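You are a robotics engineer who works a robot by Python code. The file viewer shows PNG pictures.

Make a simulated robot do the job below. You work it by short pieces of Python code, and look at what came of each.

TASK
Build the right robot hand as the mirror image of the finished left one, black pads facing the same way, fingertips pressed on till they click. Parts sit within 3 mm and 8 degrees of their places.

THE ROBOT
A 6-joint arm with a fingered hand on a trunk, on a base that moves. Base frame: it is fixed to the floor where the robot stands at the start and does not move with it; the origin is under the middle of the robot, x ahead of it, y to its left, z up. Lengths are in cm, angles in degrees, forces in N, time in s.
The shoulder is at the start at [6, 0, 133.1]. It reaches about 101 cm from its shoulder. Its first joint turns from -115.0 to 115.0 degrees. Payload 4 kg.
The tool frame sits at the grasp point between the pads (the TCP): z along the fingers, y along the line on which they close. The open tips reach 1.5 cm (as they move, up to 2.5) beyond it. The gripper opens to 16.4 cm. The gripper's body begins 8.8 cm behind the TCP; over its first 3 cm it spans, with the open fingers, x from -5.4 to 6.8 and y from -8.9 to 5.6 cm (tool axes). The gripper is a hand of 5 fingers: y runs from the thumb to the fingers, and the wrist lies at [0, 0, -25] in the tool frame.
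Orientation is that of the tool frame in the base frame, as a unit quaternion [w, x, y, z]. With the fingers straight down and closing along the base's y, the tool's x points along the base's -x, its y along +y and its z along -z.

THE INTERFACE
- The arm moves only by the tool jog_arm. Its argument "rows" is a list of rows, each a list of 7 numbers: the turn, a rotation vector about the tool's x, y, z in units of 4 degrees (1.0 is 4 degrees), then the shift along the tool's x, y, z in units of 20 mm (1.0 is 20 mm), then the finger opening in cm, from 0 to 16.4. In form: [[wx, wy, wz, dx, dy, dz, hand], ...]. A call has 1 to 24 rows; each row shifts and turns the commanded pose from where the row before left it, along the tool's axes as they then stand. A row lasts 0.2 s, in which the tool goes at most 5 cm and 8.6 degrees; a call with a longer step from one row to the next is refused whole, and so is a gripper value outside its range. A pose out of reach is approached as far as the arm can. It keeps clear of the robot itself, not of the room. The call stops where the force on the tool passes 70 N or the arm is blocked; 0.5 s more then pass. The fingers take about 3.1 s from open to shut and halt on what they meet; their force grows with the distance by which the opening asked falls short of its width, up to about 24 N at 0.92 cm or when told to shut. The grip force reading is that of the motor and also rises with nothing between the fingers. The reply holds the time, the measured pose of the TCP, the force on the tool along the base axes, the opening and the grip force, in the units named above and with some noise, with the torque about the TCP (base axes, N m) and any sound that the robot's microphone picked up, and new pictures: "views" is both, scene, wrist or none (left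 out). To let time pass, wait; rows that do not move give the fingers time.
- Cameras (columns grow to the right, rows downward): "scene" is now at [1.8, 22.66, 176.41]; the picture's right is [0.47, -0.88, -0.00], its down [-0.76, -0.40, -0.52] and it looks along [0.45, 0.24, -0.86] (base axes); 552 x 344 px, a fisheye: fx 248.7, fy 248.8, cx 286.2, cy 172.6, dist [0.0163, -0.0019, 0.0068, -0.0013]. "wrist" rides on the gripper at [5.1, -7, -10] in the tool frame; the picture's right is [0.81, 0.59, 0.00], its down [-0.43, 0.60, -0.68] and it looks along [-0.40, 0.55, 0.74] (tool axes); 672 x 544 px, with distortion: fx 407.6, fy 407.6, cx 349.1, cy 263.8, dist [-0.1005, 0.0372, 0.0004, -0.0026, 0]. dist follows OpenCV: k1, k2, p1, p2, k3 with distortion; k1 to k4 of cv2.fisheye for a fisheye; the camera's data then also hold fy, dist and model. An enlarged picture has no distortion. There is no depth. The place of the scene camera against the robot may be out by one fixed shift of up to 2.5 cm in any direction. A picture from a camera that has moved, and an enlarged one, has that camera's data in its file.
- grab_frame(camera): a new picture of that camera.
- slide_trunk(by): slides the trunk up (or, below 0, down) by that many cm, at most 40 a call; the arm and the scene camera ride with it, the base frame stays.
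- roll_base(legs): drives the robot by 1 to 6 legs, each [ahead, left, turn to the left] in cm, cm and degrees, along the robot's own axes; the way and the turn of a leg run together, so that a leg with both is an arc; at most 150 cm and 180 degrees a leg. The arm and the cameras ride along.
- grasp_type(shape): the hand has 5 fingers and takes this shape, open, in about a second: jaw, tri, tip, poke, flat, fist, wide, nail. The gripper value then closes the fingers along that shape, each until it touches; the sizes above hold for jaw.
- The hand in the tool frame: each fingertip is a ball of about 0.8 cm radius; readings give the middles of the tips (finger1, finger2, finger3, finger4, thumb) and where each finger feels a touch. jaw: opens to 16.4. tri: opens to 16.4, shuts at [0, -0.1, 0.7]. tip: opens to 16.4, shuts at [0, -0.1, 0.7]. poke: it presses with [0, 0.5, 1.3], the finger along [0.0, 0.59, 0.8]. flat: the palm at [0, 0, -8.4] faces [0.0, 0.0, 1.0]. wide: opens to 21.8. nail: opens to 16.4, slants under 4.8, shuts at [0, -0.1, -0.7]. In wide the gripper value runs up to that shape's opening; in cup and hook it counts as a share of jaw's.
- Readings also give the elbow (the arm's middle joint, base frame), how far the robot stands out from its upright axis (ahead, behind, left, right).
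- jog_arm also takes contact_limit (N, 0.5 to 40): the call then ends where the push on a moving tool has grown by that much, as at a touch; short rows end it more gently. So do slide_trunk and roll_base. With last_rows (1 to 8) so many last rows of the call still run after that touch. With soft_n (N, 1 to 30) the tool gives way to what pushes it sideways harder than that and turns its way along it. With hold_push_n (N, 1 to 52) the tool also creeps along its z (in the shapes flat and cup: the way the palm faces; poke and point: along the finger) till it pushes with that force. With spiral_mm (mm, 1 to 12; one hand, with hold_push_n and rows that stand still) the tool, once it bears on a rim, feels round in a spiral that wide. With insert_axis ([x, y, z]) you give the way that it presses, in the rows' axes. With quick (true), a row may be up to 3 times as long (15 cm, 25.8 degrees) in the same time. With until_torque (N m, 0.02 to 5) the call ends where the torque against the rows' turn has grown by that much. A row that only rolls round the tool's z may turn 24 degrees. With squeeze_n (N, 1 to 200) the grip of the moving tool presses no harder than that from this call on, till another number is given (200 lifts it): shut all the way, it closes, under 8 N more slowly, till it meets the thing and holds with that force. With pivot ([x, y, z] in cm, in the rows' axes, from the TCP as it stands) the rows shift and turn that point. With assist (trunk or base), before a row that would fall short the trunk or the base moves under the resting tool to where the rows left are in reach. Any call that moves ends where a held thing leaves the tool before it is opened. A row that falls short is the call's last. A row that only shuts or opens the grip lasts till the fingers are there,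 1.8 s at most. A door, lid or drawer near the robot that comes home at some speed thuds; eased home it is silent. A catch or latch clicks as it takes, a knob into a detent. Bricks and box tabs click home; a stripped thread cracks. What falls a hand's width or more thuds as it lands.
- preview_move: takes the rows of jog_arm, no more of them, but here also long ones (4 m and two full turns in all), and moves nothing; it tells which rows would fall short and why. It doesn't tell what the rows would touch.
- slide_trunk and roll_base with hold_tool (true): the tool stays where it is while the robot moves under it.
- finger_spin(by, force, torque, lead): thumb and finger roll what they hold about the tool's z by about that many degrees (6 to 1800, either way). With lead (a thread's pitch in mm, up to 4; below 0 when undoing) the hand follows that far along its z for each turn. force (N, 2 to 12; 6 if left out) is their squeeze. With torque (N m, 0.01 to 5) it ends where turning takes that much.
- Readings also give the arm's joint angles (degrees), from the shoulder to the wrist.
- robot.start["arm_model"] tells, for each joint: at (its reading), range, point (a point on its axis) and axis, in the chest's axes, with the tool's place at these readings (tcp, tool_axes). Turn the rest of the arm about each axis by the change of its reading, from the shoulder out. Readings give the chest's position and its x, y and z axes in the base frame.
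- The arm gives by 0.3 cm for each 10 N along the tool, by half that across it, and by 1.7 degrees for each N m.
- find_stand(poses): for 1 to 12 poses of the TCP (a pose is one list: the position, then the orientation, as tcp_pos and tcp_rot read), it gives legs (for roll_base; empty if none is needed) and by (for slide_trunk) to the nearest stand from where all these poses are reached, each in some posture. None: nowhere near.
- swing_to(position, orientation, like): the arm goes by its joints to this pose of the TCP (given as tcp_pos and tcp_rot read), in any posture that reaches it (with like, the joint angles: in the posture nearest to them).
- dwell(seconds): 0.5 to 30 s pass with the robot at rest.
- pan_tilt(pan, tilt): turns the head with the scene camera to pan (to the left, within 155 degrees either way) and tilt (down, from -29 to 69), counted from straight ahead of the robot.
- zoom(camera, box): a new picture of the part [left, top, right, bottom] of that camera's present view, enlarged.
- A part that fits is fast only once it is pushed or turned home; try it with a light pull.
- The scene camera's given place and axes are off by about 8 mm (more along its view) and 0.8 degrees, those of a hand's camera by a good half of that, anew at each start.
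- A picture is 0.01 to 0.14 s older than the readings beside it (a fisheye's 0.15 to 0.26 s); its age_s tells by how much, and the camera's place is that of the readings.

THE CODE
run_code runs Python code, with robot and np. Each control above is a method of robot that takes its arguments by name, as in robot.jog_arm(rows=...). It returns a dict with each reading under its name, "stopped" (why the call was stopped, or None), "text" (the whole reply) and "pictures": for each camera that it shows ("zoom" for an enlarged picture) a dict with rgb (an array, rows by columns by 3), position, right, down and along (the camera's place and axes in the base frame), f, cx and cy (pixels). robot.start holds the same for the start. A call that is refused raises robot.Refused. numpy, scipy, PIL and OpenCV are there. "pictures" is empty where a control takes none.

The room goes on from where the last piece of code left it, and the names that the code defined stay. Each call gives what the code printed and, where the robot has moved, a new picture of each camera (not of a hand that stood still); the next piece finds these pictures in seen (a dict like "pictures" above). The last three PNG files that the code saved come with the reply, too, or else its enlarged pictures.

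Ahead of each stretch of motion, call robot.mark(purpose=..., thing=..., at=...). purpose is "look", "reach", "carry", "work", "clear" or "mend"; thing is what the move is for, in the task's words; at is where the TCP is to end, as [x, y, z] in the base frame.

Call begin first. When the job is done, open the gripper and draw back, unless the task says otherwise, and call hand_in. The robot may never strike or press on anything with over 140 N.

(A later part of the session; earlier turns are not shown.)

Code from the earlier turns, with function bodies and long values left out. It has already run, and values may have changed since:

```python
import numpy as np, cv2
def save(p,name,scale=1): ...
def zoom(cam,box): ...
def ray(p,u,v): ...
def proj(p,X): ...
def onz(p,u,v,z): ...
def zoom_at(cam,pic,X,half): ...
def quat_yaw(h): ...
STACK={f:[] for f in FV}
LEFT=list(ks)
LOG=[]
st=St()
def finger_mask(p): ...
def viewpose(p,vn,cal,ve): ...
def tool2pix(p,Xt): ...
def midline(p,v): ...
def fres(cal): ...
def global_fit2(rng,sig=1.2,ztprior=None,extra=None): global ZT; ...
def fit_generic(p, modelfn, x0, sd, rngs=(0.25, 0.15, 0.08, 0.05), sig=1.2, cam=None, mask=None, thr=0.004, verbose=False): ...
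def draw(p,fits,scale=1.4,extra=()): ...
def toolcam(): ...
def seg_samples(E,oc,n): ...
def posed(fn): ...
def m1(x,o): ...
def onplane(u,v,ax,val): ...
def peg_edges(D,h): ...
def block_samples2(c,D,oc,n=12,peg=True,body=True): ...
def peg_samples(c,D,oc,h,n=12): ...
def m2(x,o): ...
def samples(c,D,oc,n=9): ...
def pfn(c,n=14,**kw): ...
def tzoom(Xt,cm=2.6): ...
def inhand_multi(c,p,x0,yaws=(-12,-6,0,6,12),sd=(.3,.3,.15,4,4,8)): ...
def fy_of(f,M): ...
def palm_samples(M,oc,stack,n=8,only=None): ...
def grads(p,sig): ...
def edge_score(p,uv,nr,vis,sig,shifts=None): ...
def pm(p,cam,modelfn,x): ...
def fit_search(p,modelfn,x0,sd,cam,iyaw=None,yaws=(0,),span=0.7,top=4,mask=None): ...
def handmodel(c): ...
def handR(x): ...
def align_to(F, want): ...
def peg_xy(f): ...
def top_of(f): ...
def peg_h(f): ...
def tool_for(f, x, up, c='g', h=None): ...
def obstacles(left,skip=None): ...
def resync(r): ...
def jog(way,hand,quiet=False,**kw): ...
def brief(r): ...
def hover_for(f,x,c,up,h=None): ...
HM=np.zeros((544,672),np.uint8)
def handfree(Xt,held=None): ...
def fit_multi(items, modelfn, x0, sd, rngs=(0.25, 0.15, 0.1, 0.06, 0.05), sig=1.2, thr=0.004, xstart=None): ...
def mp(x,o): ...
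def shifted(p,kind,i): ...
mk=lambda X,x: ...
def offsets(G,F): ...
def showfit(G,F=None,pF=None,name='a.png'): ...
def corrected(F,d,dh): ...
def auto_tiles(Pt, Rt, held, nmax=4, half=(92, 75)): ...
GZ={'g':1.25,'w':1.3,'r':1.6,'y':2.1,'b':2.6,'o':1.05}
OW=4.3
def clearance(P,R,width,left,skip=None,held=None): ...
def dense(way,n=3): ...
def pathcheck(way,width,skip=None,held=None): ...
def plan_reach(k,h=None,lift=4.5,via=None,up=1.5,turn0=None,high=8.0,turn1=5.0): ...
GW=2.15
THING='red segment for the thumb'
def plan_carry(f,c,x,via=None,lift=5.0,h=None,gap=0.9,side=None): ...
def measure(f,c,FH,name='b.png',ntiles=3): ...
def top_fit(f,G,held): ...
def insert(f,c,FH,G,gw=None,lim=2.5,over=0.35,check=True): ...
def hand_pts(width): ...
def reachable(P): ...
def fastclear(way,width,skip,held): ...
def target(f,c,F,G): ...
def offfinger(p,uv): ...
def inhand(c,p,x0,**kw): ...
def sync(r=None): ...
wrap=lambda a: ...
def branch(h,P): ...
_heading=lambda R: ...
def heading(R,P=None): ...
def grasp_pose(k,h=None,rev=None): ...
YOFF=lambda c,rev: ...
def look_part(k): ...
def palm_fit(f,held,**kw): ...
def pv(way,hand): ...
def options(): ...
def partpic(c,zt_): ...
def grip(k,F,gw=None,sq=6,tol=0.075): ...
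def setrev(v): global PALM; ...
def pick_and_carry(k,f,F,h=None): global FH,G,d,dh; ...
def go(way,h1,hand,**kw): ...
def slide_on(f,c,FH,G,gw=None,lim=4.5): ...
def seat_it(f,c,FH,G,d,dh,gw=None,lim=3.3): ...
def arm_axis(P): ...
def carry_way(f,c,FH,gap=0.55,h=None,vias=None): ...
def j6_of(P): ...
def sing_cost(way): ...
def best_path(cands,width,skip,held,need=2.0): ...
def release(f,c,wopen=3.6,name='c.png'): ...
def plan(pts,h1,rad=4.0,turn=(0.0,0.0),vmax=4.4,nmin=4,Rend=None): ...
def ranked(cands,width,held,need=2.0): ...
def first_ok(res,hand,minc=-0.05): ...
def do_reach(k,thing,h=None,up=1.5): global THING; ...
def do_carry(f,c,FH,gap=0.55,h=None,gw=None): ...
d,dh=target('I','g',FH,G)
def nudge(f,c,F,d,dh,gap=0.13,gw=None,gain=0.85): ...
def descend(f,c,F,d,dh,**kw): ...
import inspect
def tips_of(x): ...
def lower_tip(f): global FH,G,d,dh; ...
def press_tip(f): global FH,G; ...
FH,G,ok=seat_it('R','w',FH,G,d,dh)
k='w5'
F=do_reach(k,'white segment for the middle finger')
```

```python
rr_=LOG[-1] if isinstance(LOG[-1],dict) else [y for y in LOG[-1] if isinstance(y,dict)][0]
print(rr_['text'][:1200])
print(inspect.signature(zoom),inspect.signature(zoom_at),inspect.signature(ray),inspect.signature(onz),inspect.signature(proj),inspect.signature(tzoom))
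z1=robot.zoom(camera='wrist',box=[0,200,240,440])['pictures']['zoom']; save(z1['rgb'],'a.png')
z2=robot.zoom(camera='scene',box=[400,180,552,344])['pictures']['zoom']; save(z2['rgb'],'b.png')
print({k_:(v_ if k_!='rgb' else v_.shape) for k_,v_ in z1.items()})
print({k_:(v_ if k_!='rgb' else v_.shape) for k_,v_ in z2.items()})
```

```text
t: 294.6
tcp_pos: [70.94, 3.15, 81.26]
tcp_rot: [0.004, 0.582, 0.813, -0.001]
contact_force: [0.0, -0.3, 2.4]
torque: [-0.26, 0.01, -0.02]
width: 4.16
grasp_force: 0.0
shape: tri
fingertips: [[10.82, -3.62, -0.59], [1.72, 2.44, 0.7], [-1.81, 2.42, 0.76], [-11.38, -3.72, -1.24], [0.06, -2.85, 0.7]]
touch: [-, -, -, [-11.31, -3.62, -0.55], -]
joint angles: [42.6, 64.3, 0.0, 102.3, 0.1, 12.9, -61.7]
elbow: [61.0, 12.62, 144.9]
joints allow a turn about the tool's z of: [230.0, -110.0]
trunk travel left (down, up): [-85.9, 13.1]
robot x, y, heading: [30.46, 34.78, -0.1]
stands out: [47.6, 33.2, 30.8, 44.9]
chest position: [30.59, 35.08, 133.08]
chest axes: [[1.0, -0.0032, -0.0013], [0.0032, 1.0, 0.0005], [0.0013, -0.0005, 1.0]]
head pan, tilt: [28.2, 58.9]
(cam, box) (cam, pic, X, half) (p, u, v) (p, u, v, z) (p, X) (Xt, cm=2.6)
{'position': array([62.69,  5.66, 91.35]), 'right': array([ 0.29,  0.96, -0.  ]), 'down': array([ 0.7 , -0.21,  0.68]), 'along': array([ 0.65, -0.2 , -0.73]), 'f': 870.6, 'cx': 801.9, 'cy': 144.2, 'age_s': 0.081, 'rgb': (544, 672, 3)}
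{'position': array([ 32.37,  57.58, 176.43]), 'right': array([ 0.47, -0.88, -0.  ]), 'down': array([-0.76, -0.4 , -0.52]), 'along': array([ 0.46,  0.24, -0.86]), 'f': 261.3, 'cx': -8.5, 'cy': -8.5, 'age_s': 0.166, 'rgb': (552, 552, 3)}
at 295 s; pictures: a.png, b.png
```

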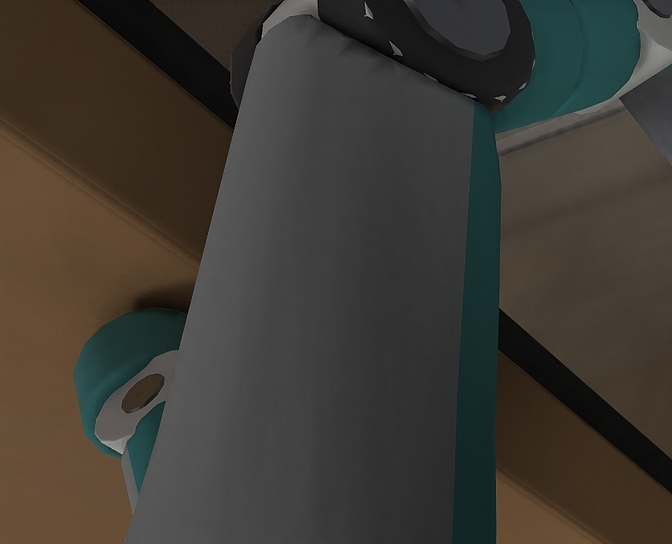

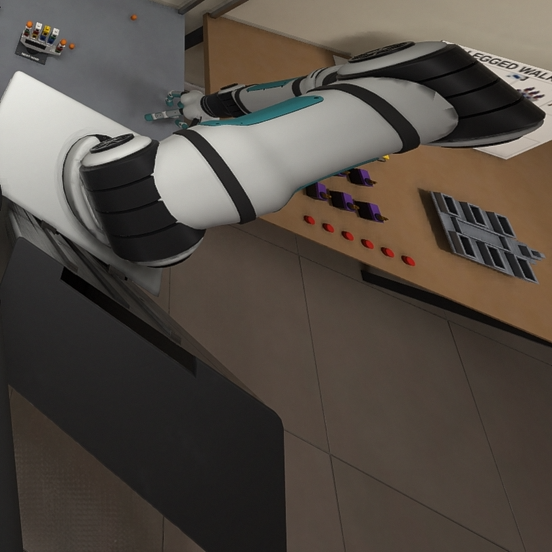

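```python
def onz_z(z_,u,v,zz):
    dv_=np.array(z_['along'])+np.array(z_['right'])*(u-z_['cx'])/z_['f']+np.array(z_['down'])*(v-z_['cy'])/z_['f']
    p_=np.array(z_['position']); return p_+dv_*(zz-p_[2])/dv_[2]
for uv_ in [(0,115),(100,183),(200,252),(497,465),(605,543)]:
    print(uv_,onz_z(z1,*uv_,81.75).round(2))
print('lower edge of the side'); 
for uv_ in [(85,0),(228,125),(500,345),(672,495)]:
    print(uv_,[onz_z(z1,*uv_,zz).round(1) for zz in (79.7,78.7,77.7)])
print('grey edge',onz_z(z1,622,100,77.9).round(2),onz_z(z1,672,165,77.9).round(2))
Rm=st.R; print(st.P, heading(st.R) if True else '')
for nm_,pt in (('f4',[-11.38,-3.72,-1.24]),('touch',[-11.31,-3.62,-0.55])):
    print(nm_,np.array(rr_['tcp_pos'])+Rm@np.array(pt))
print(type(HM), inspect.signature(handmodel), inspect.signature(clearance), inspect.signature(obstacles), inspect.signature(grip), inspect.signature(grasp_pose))
```

```text
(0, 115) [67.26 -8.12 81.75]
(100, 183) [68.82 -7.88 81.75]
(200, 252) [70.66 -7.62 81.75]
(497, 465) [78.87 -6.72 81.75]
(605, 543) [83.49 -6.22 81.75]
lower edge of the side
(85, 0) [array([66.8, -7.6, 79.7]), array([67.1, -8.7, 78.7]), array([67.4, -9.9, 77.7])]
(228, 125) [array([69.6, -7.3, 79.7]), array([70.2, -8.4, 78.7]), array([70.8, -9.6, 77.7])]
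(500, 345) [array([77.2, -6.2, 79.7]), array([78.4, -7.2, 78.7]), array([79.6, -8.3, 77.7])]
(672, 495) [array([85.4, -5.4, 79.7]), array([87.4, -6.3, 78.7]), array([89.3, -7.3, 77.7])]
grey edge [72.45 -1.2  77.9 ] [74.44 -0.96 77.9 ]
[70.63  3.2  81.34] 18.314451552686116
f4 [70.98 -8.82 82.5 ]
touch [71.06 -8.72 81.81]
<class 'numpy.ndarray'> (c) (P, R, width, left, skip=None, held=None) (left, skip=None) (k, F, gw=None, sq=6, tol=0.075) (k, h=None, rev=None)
at 295 s; pictures: none, as the robot has not moved
```

```python
import dis,io
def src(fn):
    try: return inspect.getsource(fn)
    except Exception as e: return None
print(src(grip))
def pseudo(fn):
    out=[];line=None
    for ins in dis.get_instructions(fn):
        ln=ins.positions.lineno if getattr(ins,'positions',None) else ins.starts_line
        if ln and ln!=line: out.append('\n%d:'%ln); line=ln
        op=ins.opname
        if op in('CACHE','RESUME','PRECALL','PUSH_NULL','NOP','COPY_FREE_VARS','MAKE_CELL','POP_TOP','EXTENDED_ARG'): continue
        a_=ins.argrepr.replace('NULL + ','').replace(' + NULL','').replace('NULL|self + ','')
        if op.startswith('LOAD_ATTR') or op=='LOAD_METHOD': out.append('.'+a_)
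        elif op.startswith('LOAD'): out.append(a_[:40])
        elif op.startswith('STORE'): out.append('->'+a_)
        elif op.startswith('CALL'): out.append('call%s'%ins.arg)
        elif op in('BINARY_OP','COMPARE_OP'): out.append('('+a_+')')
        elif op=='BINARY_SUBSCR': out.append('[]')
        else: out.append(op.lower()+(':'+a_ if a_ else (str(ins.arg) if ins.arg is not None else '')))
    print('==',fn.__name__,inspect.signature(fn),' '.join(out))
for fn in (grip,look_part,pick_and_carry,do_reach,grasp_pose,setrev,YOFF,sync): pseudo(fn)
```

```text
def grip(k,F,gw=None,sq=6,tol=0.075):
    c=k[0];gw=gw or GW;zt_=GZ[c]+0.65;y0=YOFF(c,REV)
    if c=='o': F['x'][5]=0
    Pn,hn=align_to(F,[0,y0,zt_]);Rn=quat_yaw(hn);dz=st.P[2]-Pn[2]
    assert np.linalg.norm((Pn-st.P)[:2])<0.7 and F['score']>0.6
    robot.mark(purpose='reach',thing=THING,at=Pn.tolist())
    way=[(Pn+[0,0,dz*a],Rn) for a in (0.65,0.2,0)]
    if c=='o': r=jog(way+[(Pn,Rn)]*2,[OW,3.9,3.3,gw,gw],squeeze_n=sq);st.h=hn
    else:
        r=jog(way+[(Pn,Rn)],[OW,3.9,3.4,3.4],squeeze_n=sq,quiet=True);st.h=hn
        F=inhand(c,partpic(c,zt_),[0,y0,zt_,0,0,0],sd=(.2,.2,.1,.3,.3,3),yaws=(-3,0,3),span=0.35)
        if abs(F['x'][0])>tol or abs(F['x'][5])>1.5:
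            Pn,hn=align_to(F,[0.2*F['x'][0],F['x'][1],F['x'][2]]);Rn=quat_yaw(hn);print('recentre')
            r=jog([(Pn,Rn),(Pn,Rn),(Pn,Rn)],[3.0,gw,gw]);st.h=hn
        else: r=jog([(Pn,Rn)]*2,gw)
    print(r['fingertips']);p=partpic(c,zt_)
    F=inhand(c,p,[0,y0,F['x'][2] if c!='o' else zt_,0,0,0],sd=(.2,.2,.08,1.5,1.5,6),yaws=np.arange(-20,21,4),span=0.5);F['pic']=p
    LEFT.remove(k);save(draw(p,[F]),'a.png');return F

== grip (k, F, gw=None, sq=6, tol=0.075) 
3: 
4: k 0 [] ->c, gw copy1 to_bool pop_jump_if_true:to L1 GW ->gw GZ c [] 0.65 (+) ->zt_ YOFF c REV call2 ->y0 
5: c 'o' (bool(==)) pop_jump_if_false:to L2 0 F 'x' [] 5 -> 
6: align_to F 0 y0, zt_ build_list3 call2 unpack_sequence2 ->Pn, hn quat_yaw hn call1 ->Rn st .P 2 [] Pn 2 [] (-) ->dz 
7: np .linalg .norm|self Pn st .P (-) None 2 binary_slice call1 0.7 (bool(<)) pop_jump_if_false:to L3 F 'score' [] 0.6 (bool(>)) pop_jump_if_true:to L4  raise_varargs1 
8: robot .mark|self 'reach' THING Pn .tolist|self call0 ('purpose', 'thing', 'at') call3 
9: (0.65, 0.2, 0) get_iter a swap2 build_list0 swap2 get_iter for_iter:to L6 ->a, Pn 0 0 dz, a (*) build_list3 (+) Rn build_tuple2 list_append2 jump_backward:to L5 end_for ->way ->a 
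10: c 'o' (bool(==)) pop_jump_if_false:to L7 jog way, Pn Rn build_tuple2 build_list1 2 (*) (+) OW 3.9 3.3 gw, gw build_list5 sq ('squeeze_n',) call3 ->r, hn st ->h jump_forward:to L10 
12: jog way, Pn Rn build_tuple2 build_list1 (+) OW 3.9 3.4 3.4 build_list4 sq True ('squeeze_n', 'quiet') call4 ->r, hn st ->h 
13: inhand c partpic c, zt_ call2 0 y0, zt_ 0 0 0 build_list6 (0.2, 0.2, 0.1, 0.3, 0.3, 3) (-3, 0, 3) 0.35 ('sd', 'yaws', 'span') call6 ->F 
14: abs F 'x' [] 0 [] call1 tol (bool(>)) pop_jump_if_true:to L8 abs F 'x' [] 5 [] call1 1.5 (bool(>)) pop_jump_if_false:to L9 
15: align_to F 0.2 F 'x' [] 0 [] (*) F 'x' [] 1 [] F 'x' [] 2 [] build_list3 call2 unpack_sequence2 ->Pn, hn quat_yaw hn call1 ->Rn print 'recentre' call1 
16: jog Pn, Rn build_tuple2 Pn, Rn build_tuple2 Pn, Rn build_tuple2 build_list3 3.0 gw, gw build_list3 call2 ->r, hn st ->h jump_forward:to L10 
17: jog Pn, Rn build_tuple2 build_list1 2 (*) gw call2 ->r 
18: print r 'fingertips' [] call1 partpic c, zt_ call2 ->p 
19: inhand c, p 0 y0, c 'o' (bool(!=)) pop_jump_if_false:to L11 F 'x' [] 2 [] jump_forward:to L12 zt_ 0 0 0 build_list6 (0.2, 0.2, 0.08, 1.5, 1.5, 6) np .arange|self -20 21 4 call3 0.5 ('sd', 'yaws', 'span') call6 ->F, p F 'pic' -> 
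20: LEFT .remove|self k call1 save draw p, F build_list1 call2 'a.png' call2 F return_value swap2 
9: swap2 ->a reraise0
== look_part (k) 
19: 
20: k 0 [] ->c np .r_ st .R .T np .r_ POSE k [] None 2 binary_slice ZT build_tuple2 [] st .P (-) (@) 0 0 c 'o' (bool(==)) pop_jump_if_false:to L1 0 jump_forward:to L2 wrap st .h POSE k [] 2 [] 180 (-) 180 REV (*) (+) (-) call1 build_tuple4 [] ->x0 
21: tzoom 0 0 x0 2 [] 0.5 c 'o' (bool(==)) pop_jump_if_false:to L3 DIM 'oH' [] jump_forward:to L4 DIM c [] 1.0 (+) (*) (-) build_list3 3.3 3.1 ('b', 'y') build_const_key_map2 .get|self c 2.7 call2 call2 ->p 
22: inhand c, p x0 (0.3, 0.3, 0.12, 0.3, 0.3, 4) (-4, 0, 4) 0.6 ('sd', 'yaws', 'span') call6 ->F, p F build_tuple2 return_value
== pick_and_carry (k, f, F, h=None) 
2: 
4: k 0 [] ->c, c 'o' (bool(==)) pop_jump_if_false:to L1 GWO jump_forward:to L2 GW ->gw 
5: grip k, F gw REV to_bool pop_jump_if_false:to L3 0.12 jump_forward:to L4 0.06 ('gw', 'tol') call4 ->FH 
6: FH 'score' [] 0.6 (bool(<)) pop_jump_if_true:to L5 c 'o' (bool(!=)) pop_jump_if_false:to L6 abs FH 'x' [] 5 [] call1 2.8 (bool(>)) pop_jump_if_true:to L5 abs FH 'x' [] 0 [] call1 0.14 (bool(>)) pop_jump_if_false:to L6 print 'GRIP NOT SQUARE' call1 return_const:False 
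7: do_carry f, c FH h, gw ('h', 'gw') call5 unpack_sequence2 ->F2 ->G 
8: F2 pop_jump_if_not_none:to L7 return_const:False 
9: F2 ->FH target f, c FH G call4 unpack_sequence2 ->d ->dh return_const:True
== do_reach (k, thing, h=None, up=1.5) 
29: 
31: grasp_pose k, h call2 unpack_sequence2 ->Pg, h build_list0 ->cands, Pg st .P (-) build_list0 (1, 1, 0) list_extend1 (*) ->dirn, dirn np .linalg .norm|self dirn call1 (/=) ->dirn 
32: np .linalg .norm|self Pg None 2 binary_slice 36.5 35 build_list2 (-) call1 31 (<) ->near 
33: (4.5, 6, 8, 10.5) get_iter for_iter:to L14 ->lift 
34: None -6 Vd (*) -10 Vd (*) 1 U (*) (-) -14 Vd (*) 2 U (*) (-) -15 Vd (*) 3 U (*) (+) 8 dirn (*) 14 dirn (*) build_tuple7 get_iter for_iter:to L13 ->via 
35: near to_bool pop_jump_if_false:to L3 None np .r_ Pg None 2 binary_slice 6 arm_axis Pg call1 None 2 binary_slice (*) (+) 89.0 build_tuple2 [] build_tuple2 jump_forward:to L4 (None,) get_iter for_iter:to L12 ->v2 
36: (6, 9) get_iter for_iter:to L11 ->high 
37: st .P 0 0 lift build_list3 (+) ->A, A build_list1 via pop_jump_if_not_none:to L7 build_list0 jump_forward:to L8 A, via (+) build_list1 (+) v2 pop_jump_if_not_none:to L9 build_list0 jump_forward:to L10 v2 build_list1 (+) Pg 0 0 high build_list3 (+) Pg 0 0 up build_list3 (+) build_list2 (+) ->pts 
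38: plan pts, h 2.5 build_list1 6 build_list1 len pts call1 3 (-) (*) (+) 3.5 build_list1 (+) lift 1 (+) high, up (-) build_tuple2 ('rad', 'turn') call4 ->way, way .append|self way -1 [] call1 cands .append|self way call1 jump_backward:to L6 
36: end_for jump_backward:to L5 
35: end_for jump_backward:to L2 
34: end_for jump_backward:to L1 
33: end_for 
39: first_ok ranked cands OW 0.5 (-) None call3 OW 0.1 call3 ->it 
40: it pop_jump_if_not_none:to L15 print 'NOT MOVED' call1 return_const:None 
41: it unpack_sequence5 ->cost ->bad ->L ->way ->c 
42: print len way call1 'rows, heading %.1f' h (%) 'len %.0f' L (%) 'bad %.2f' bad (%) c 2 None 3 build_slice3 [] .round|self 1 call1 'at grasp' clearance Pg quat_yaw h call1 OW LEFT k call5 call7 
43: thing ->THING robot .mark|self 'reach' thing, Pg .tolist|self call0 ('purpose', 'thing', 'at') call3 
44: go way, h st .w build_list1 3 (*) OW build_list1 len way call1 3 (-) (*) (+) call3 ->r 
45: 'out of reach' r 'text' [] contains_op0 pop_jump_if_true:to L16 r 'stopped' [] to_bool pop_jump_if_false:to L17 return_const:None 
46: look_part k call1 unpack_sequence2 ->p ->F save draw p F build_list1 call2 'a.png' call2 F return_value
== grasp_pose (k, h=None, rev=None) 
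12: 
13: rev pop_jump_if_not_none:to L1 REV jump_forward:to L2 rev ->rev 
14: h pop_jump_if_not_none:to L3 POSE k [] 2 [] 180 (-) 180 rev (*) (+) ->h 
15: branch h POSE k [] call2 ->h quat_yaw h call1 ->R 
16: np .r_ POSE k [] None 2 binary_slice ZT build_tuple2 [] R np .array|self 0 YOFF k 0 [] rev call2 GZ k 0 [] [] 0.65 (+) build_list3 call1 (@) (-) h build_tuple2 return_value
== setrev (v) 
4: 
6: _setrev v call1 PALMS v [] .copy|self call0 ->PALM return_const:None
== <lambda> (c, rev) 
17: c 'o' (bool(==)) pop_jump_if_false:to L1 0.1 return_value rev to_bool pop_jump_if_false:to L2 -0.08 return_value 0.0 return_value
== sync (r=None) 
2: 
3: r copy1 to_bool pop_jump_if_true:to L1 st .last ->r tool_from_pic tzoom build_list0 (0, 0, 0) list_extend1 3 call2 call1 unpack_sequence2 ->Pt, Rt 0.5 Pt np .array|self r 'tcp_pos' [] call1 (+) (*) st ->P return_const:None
at 295 s; pictures: none, as the robot has not moved
```

```python
_obst0=obstacles
EDGE_P=np.array([70.66,-7.62]); EDGE_A=6.7; EDGE_N=np.array([np.sin(np.radians(EDGE_A)),-np.cos(np.radians(EDGE_A))])
def obstacles(left,skip=None):
    return _obst0(left,skip)+[('brown',EDGE_P+30*EDGE_N,EDGE_A,(45,30),70,81.8)]
Xb=st.P+st.R@F['x'][:3]; hb=st.h-F['x'][5]; print(Xb,hb)
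setrev(0)
DELTA=7.5; h1=hb-180+DELTA
Pg=np.r_[Xb[:2],Xb[2]+GZ['w']+0.65]; Ph=Pg+[0,0,1.5]
for w_ in (4.3,3.7,3.0,2.2):
    print(w_,[clearance(Pg,quat_yaw(hb-180+dl),w_,LEFT,'w5') for dl in (0,3,7.5)])
N=23
prof=np.minimum(1,np.minimum(np.arange(N)*1.0,N-np.arange(N)-0.3)/1.6);prof=np.cumsum(prof)/prof.sum()
print(np.abs(np.diff(np.r_[0,prof])).max()*(st.h-h1))
zb=np.r_[0.8,1.3,[1.5]*(N-6),1.3,0.9,0.4,0.0]
way=[(st.P+(Ph-st.P)*p_+[0,0,z_],quat_yaw(st.h+(h1-st.h)*p_)) for p_,z_ in zip(prof,zb)]
way.append(way[-1])
print([clearance(P_,R_,4.3,LEFT)[0] for P_,R_ in way])
print(pv(way,4.3))
```

```text
[70.25  3.21 77.88] 18.35204898166023
4.3 [(-0.27, 'brown'), (0.05, 'brown'), (0.58, 'brown')]
3.7 [(-0.27, 'brown'), (0.05, 'brown'), (0.58, 'brown')]
3.0 [(-0.27, 'brown'), (0.05, 'brown'), (0.58, 'brown')]
2.2 [(-0.27, 'brown'), (0.05, 'brown'), (0.58, 'brown')]
8.188125938090264
[-0.25, 0.15, 0.58, 1.08, 1.52, 1.58, 1.6, 1.58, 1.53, 1.49, 1.48, 1.48, 1.51, 1.56, 1.63, 1.63, 1.56, 1.51, 1.46, 1.36, 1.21, 0.95, 0.67, 0.67]
True
at 295 s; pictures: scene, wrist
```

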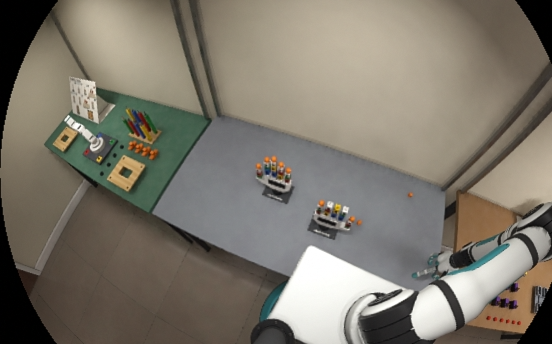

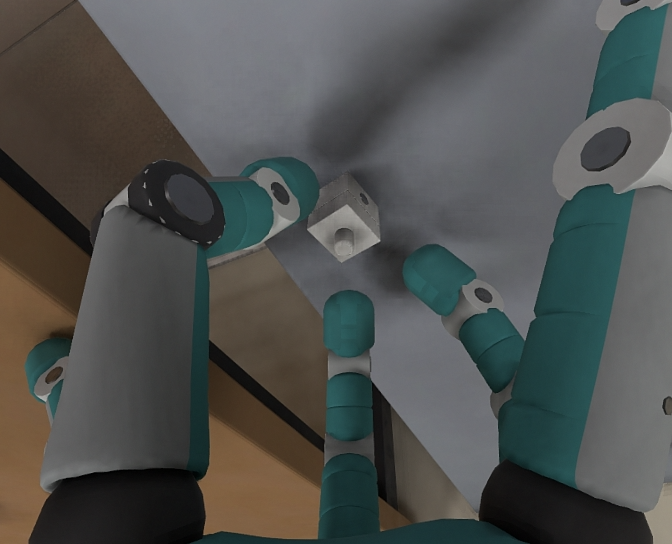

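```python
robot.mark(purpose='mend',thing=THING,at=Pg.tolist())
r=go(way,h1,4.3)
print(r['fingertips'],st.h)
p,F=look_part('w5'); save(draw(p,[F]),'a.png')
```

```text
t 299.8 pos [70.63  3.   81.2 ] err [ 0.38 -0.21 -0.13] rot [-0.12 -0.19  0.3 ] F [0.6, 0.3, 0.0] w 4.16 gf 0.1 []
[[10.82, -3.62, -0.59], [1.72, 2.44, 0.7], [-1.81, 2.42, 0.76], [-11.28, -3.7, -1.07], [0.06, -2.85, 0.7]] -154.14795101833977
in hand [-0.2   0.11  3.36 -0.01 -0.11  7.47] sd [0.01 0.02 0.03 0.19 0.18 0.22] n 190 184 med 0.43 score 0.90
at 300 s; pictures: scene, wrist, a.png
```

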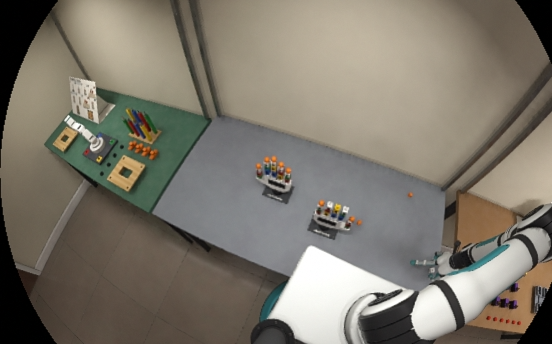

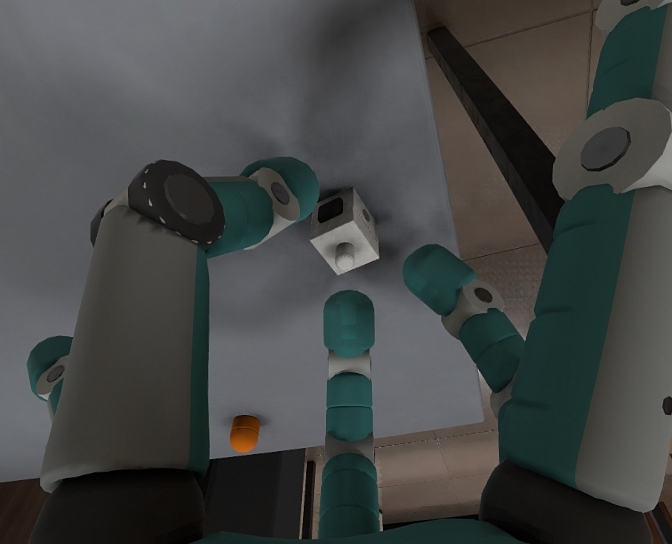

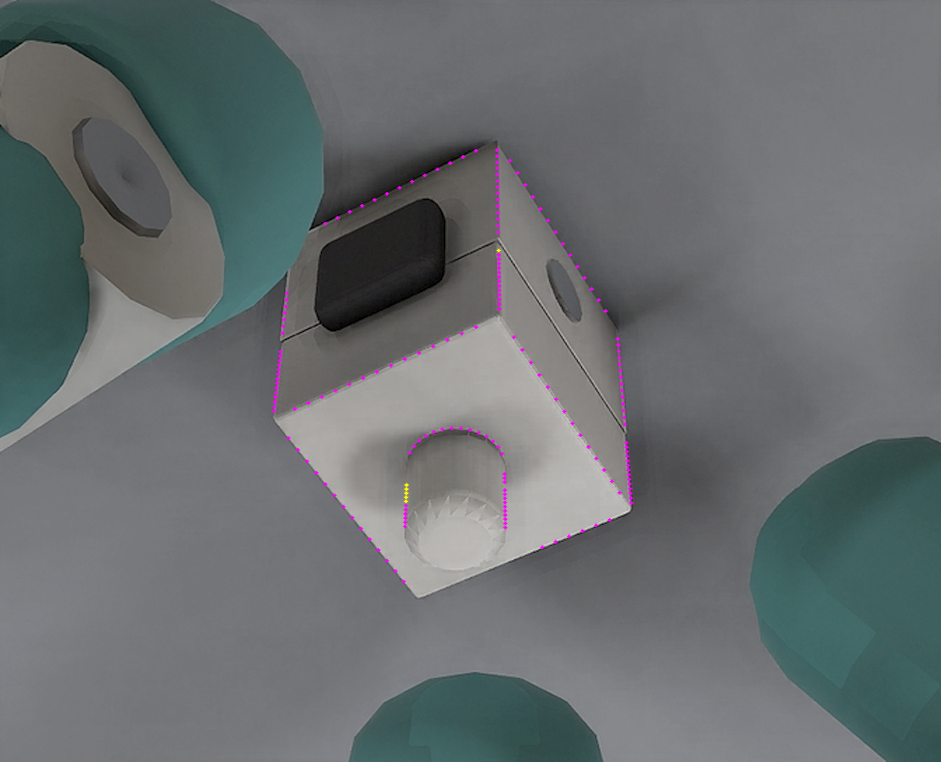

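```python
c='w';zt_=GZ[c]+0.65
Pn,hn=align_to(F,[0,0,zt_]);dz=st.P[2]-Pn[2]
robot.mark(purpose='reach',thing=THING,at=Pn.tolist())
way=[(Pn+[0,0,dz*a_],quat_yaw(hn+dl)) for a_,dl in ((0.65,7),(0.2,5.5),(0,4),(0,3.5))]
r=jog(way,[OW,3.9,3.4,3.4],squeeze_n=6);st.h=hn+3.5
print(r['fingertips'])
F=inhand(c,partpic(c,zt_),[0,0,zt_,0,0,3.5],sd=(.2,.2,.1,.3,.3,3),yaws=(-3,0,3),span=0.35)
if 'touch' not in r['text'] and F['score']>0.6:
    Pn,hn=align_to(F,[0.2*F['x'][0],F['x'][1],F['x'][2]]);Rn=quat_yaw(hn)
    r=jog([(Pn,quat_yaw(hn+1.0)),(Pn,Rn),(Pn,Rn)],[3.0,GW,GW]);st.h=hn
    print(r['fingertips']);p=partpic(c,zt_)
    FH=inhand(c,p,[0,0,F['x'][2],0,0,0],sd=(.2,.2,.08,1.5,1.5,6),yaws=np.arange(-20,21,4),span=0.5);FH['pic']=p
    LEFT.remove('w5');save(draw(p,[FH]),'a.png')
```

```text
t 301.2 pos [70.3   3.2  79.92] err [ 0.23 -0.14 -0.  ] rot [0.06 0.09 0.13] F [-1.9, 2.9, -0.3] w 3.4 gf 0.0 ['touch: [[11.6, -3.29, -0.28], -, -, -, -]']
[[10.68, -3.53, -0.58], [1.39, 1.86, 0.63], [-1.39, 2.02, 0.57], [-10.88, -3.61, -0.78], [0.05, -2.31, 0.66]]
in hand [ 0.08  0.08  1.98 -0.1   0.01  0.48] sd [0.02 0.02 0.03 0.23 0.19 0.26] n 157 146 med 0.53 score 0.90
at 301 s; pictures: scene, wrist, 813_zoom.png
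```

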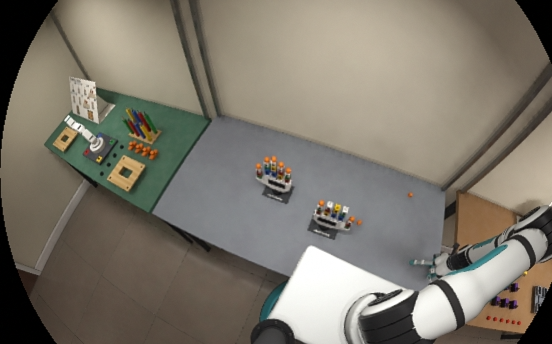

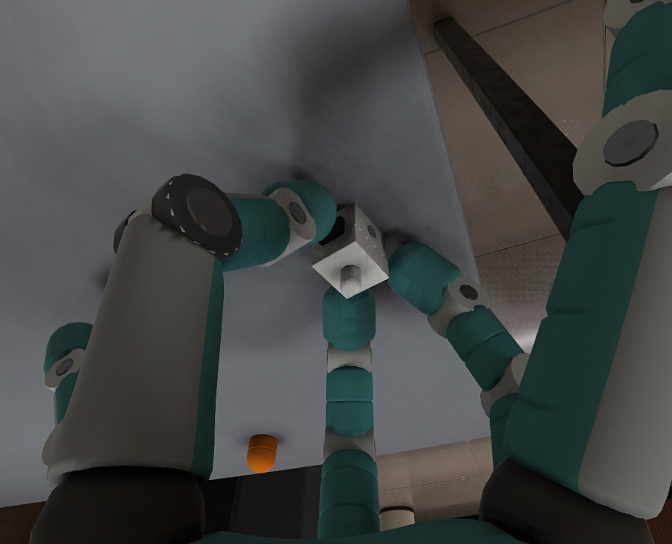

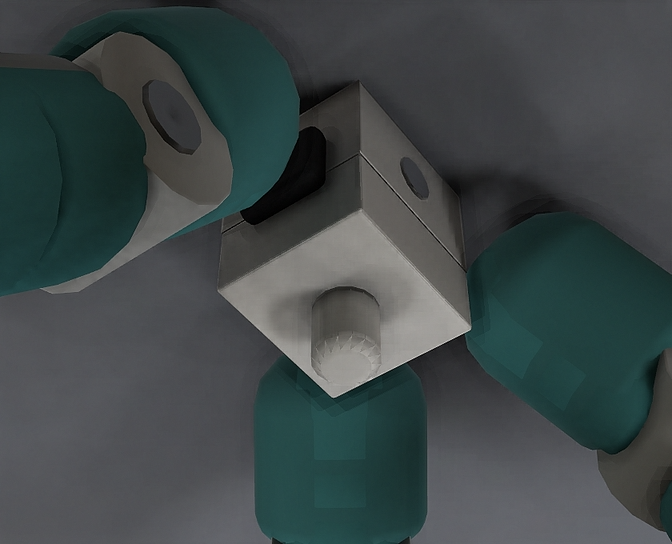

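```python
Pn=st.P+st.R@np.array([0.03,0,0]);Rn=st.R
r=jog([(Pn,Rn),(Pn,Rn)],[GW,GW])
print(r['fingertips']);p=partpic(c,zt_)
FH=inhand(c,p,[0,0,F['x'][2],0,0,0],sd=(.2,.2,.08,1.5,1.5,6),yaws=np.arange(-20,21,4),span=0.5);FH['pic']=p
LEFT.remove('w5');save(draw(p,[FH]),'a.png')
```

```text
t 303.3 pos [70.39  3.34 80.08] err [0.31 0.03 0.16] rot [-0.03  0.16  0.13] F [-1.2, 0.4, -0.1] w 2.15 gf 1.3 ['touch: [-, [0.99, 1.07, 0.6], -, -, [0.22, -0.96, 0.57]]']
[[10.2, -3.28, -0.15], [0.98, 1.42, 0.55], [-0.96, 1.32, 0.5], [-10.15, -3.26, -0.22], [0.11, -1.7, 0.57]]
in hand [  0.52   0.2    1.86   0.78   2.08 -15.31] sd [0.02 0.03 0.05 0.42 0.25 0.28] n 137 126 med 0.39 score 0.95
at 303 s; pictures: scene, wrist, a.png
```

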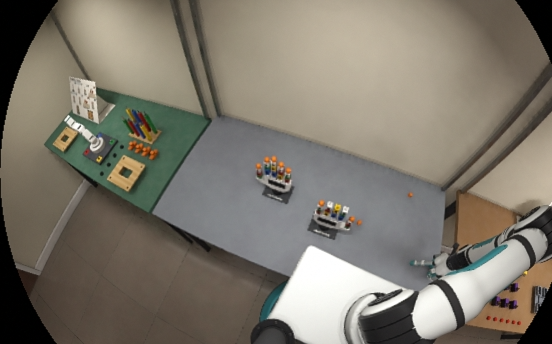

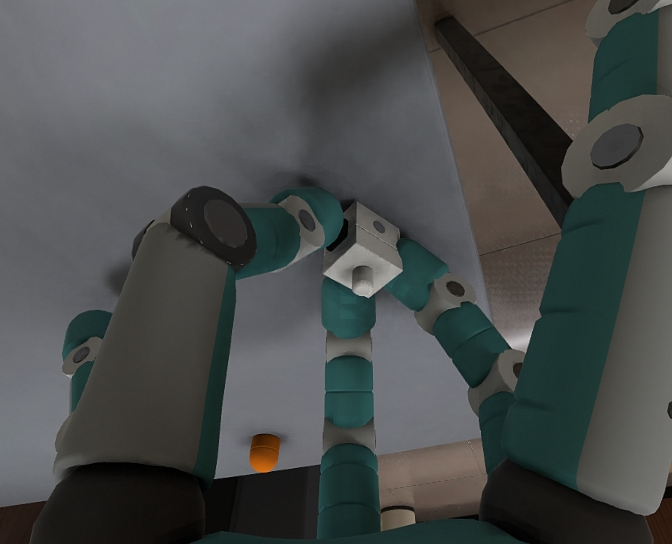

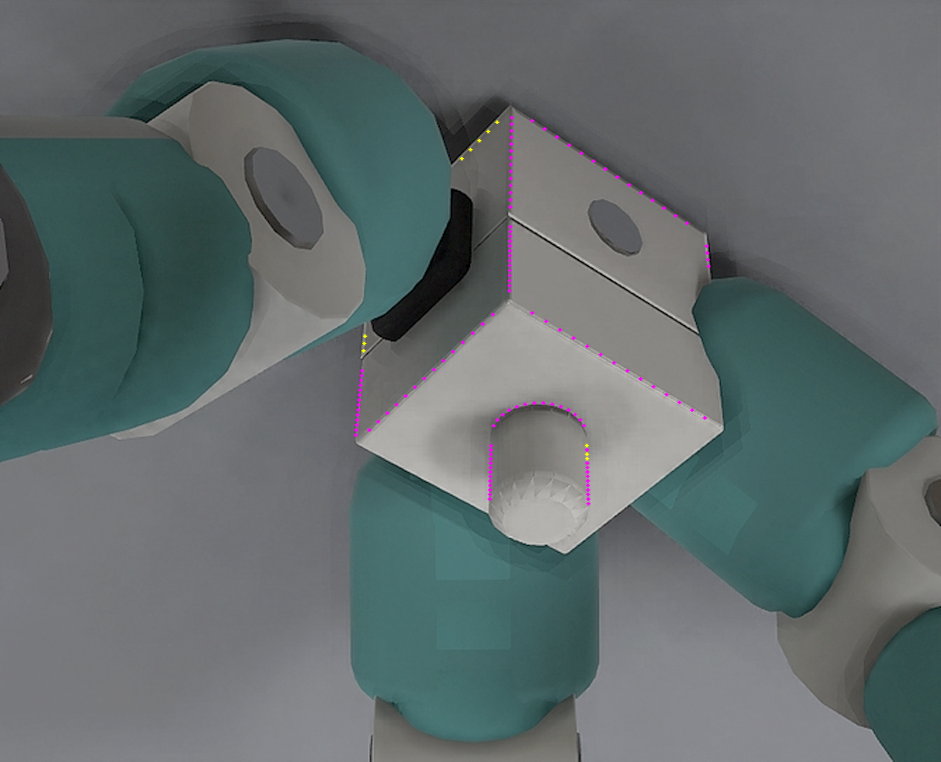

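```python
Pn,hn=align_to(FH,[0,0,zt_]);print(Pn-st.P,hn-st.h)
robot.mark(purpose='mend',thing=THING,at=Pn.tolist())
P0_,h0_=st.P.copy(),st.h
way=[(P0_,st.R)]+[(P0_+(Pn-P0_)*a_,quat_yaw(h0_+(hn-h0_)*a_)) for a_ in (0.2,0.6,1.0,1.0)]
r=jog(way,[3.3,3.5,3.5,3.5,3.5]);st.h=hn
print(r['fingertips'])
p=partpic(c,zt_)
F=inhand(c,p,[0,0,zt_,0,0,0],sd=(.2,.2,.1,.3,.3,3),yaws=(-6,-3,0,3,6),span=0.35);save(draw(p,[F]),'a.png')
```

```text
[ 0.01 -0.56  0.09] 15.31484500773243
t 305.6 pos [70.38  2.88 80.04] err [0.3  0.13 0.03] rot [-0.2  -0.15  0.23] F [0.2, -0.8, -0.3] w 3.5 gf 0.0 []
[[11.22, -3.62, -1.05], [1.5, 2.01, 0.63], [-1.48, 2.0, 0.65], [-11.33, -3.58, -1.02], [-0.03, -2.51, 0.6]]
in hand [-0.01 -0.03  2.06  0.01 -0.1   0.37] sd [0.01 0.02 0.03 0.21 0.2  0.23] n 181 163 med 0.50 score 0.88
at 306 s; pictures: scene, wrist, a.png
```

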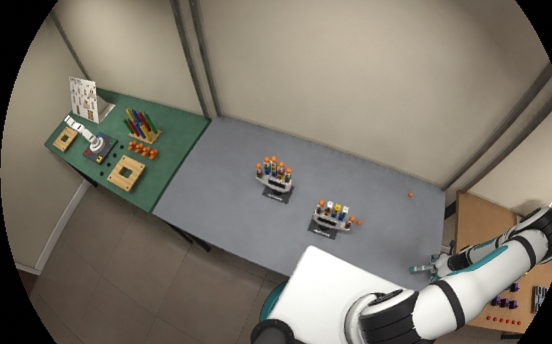

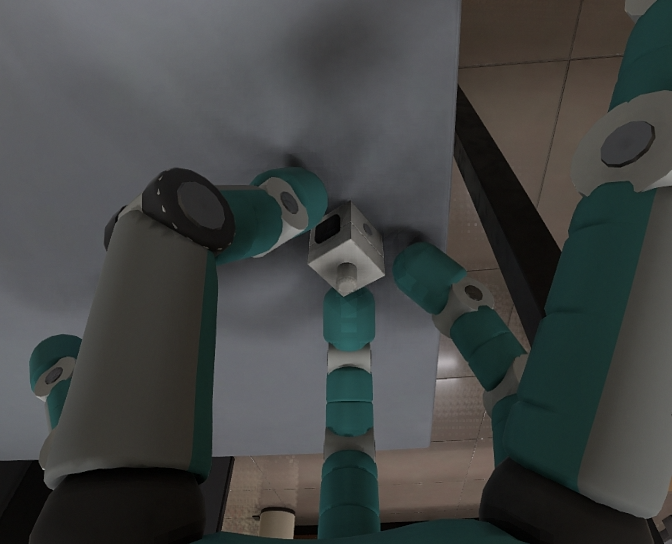

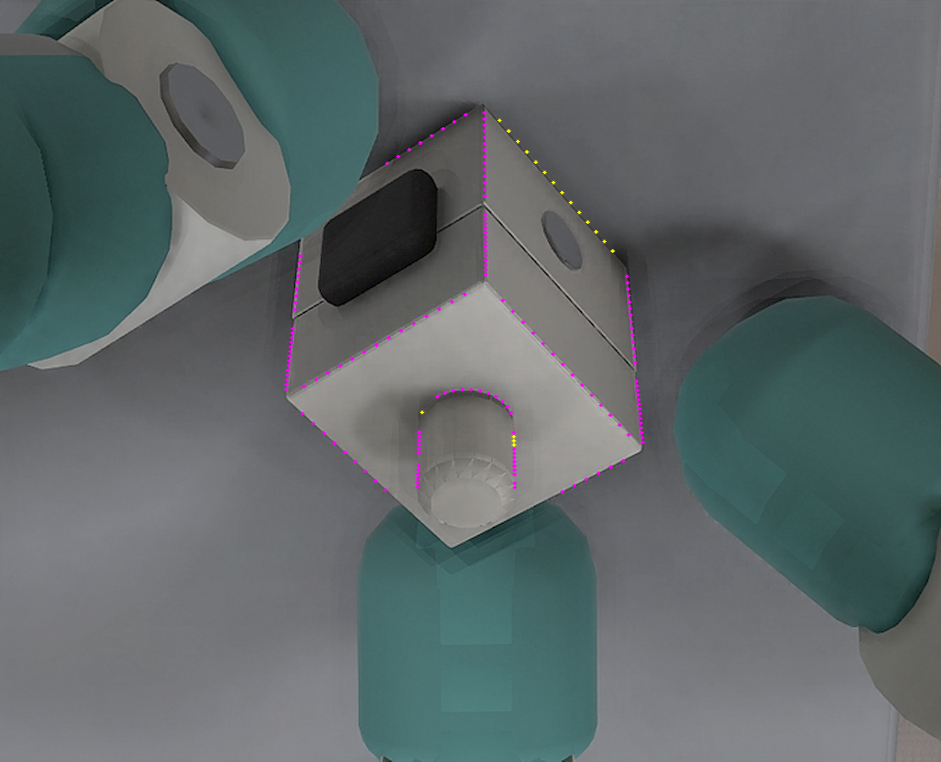

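```python
robot.mark(purpose='reach',thing=THING,at=st.P.tolist())
r=jog([(st.P,st.R)]*2,GW)
print(r['fingertips']);p=partpic(c,zt_)
FH=inhand(c,p,[0,0,F['x'][2],0,0,0],sd=(.2,.2,.08,1.5,1.5,6),yaws=np.arange(-20,21,4),span=0.5);FH['pic']=p
save(draw(p,[FH]),'a.png')
if FH['score']>0.6 and abs(FH['x'][5])<2.8 and abs(FH['x'][0])<0.14 and r['grasp_force']>3.5:
    F2,G=do_carry('M','w',FH)
    if F2 is not None: FH=F2; d,dh=target('M','w',FH,G)
else: print('GRIP NOT SQUARE')
```

```text
t 306.9 pos [70.41  2.89 80.02] err [0.33 0.14 0.01] rot [-0.2  -0.15  0.23] F [-0.1, -0.1, -0.3] w 2.55 gf 6.1 ['mean force: [0.03, 0.11, 0.04]', 'touch: [-, [0.91, 0.97, 0.71], [-0.98, 1.02, 0.55], -, [-0.01, -1.22, 0.55]]']
[[10.26, -3.32, -0.09], [1.07, 1.6, 0.59], [-1.15, 1.59, 0.62], [-10.26, -3.3, -0.23], [0.01, -1.77, 0.56]]
in hand [-0.04  0.05  1.97  0.12 -0.94  0.17] sd [0.02 0.03 0.04 0.46 0.27 0.28] n 140 130 med 0.47 score 0.77
24 rows, heading 7.0 len 61 bad 0.00 [1.8 4.  8.  9.  9.  9.  9.  9.  9.  9.  9.  9.  7.6 5.8 3.7 2.7 3.3 4.1 3.3 3.1 1.7 0.5 0.5 0.5] seated (0.51, 'fI') (0.66, 'fI')
t 312.4 pos [ 69.41  53.66 102.84] err [ 0.08  0.03 -0.12] rot [0.07 0.25 0.27] F [-0.9, -0.2, -0.3] w 2.51 gf 5.9 ['mean force: [-0.03, 0.15, -0.17]', 'touch: [-, [0.88, 0.95, 0.59], [-0.87, 0.9, 0.63], -, [0.07, -1.22, 0.66]]']
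in hand [ 0.01 -0.    1.97 -1.38  0.47 -0.37] sd [0.01 0.02 0.03 0.38 0.26 0.27] n 146 121 med 0.48 score 0.77
palm [ 69.1   55.04   0.06 186.87] n 1865 1268 med 1.05 seat in tool [-0.04 -0.    3.56] yaw 0.28
offset [ 0.   -0.05 -1.59] turn -0.65
top block [-0.05  0.03  7.13 -0.05 -0.2   0.88] n 125 117 med 0.37 seat [-0.04  0.03  3.55] vs [-0.04 -0.    3.56]
=> offset [ 0.03 -0.05 -1.58] turn -0.86
at 312 s; pictures: scene, wrist, a.png, b.png
```

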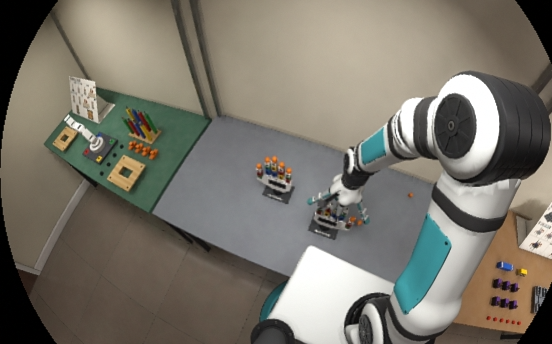

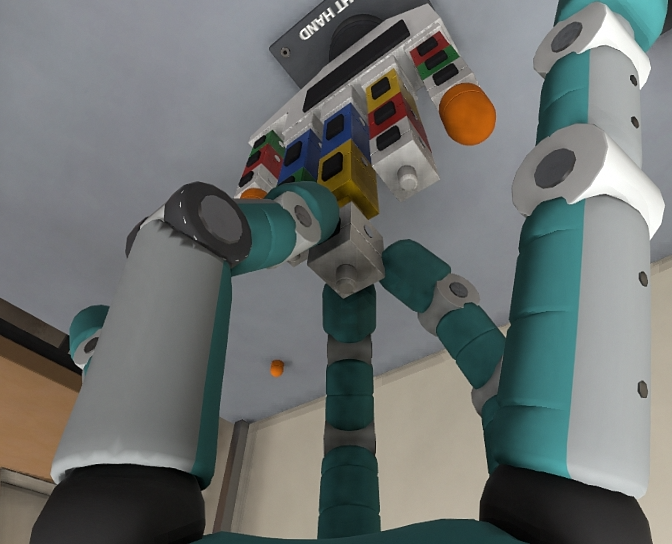

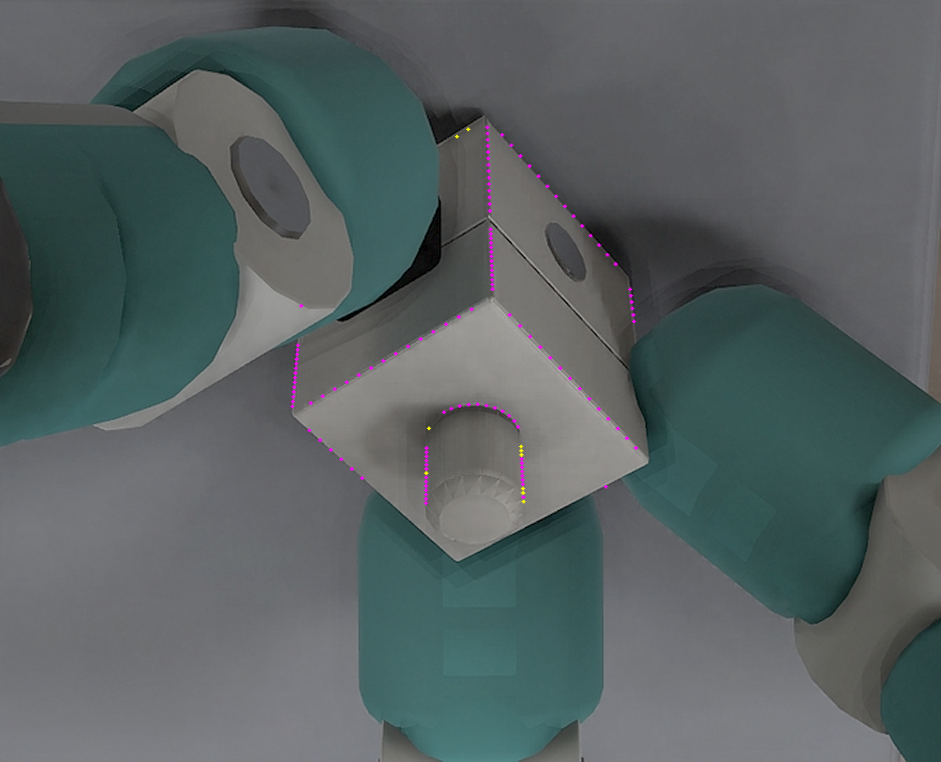

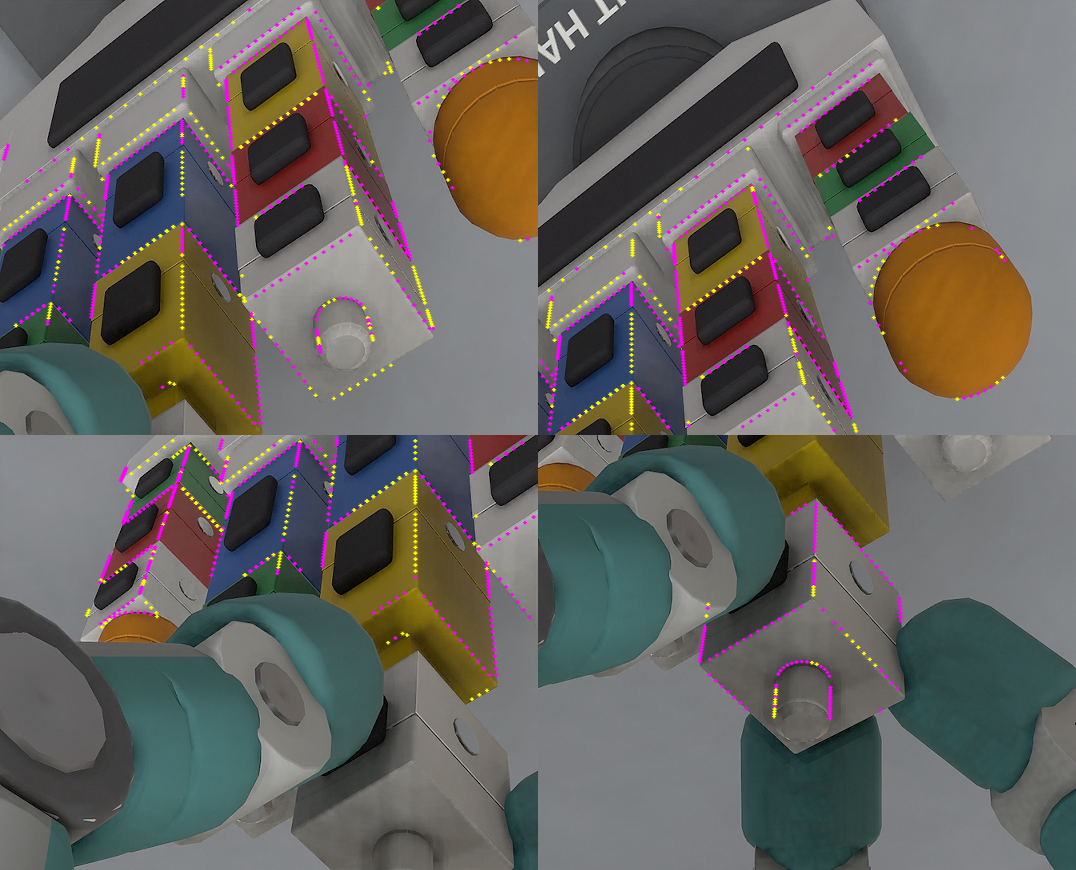

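```python
FH,G,ok=seat_it('M','w',FH,G,d,dh)
print(ok)
if ok: release('M','w',wopen=3.6)
```

```text
t 315.2 pos [ 69.51  53.69 101.21] err [0.14 0.07 0.  ] rot [-0.01  0.16  0.65] F [0.3, 0.8, 0.7] w 2.51 gf 6.0 ['touch: [-, [0.92, 1.03, 0.61], [-0.95, 0.99, 0.55], -, [0.0, -1.39, 0.58]]', "stopped in row 11: the force on the tool changed by as much as was asked; the commanded pose now lies on the row's line, as far along as the tool got"]
over seat (commanded) -0.16
in hand [ 0.02  0.02  1.94 -0.81  0.19 -1.08] sd [0.02 0.02 0.03 0.4  0.26 0.3 ] n 140 119 med 0.60 score 0.70
palm [ 69.22  54.92   0.04 186.96] n 1238 832 med 1.03 seat in tool [ 0.04 -0.06  2.  ] yaw -0.32
offset [-0.08  0.01 -0.06] turn -0.77
True
t 316.7 pos [ 69.51  53.69 101.18] err [ 0.14  0.07 -0.03] rot [-0.01  0.16  0.65] F [0.4, 0.3, -0.5] w 3.56 gf 0.0 ['mean force: [0.13, 0.2, 0.46]']
in hand [ 0.05 -0.04  1.88 -0.28 -0.24 -0.39] sd [0.01 0.02 0.03 0.33 0.27 0.32] n 189 160 med 0.58 score 0.81
released: seat minus mouth [-0.03  0.   -0.01] -0.13910852715510225
at 317 s; pictures: scene, wrist, c.png
```

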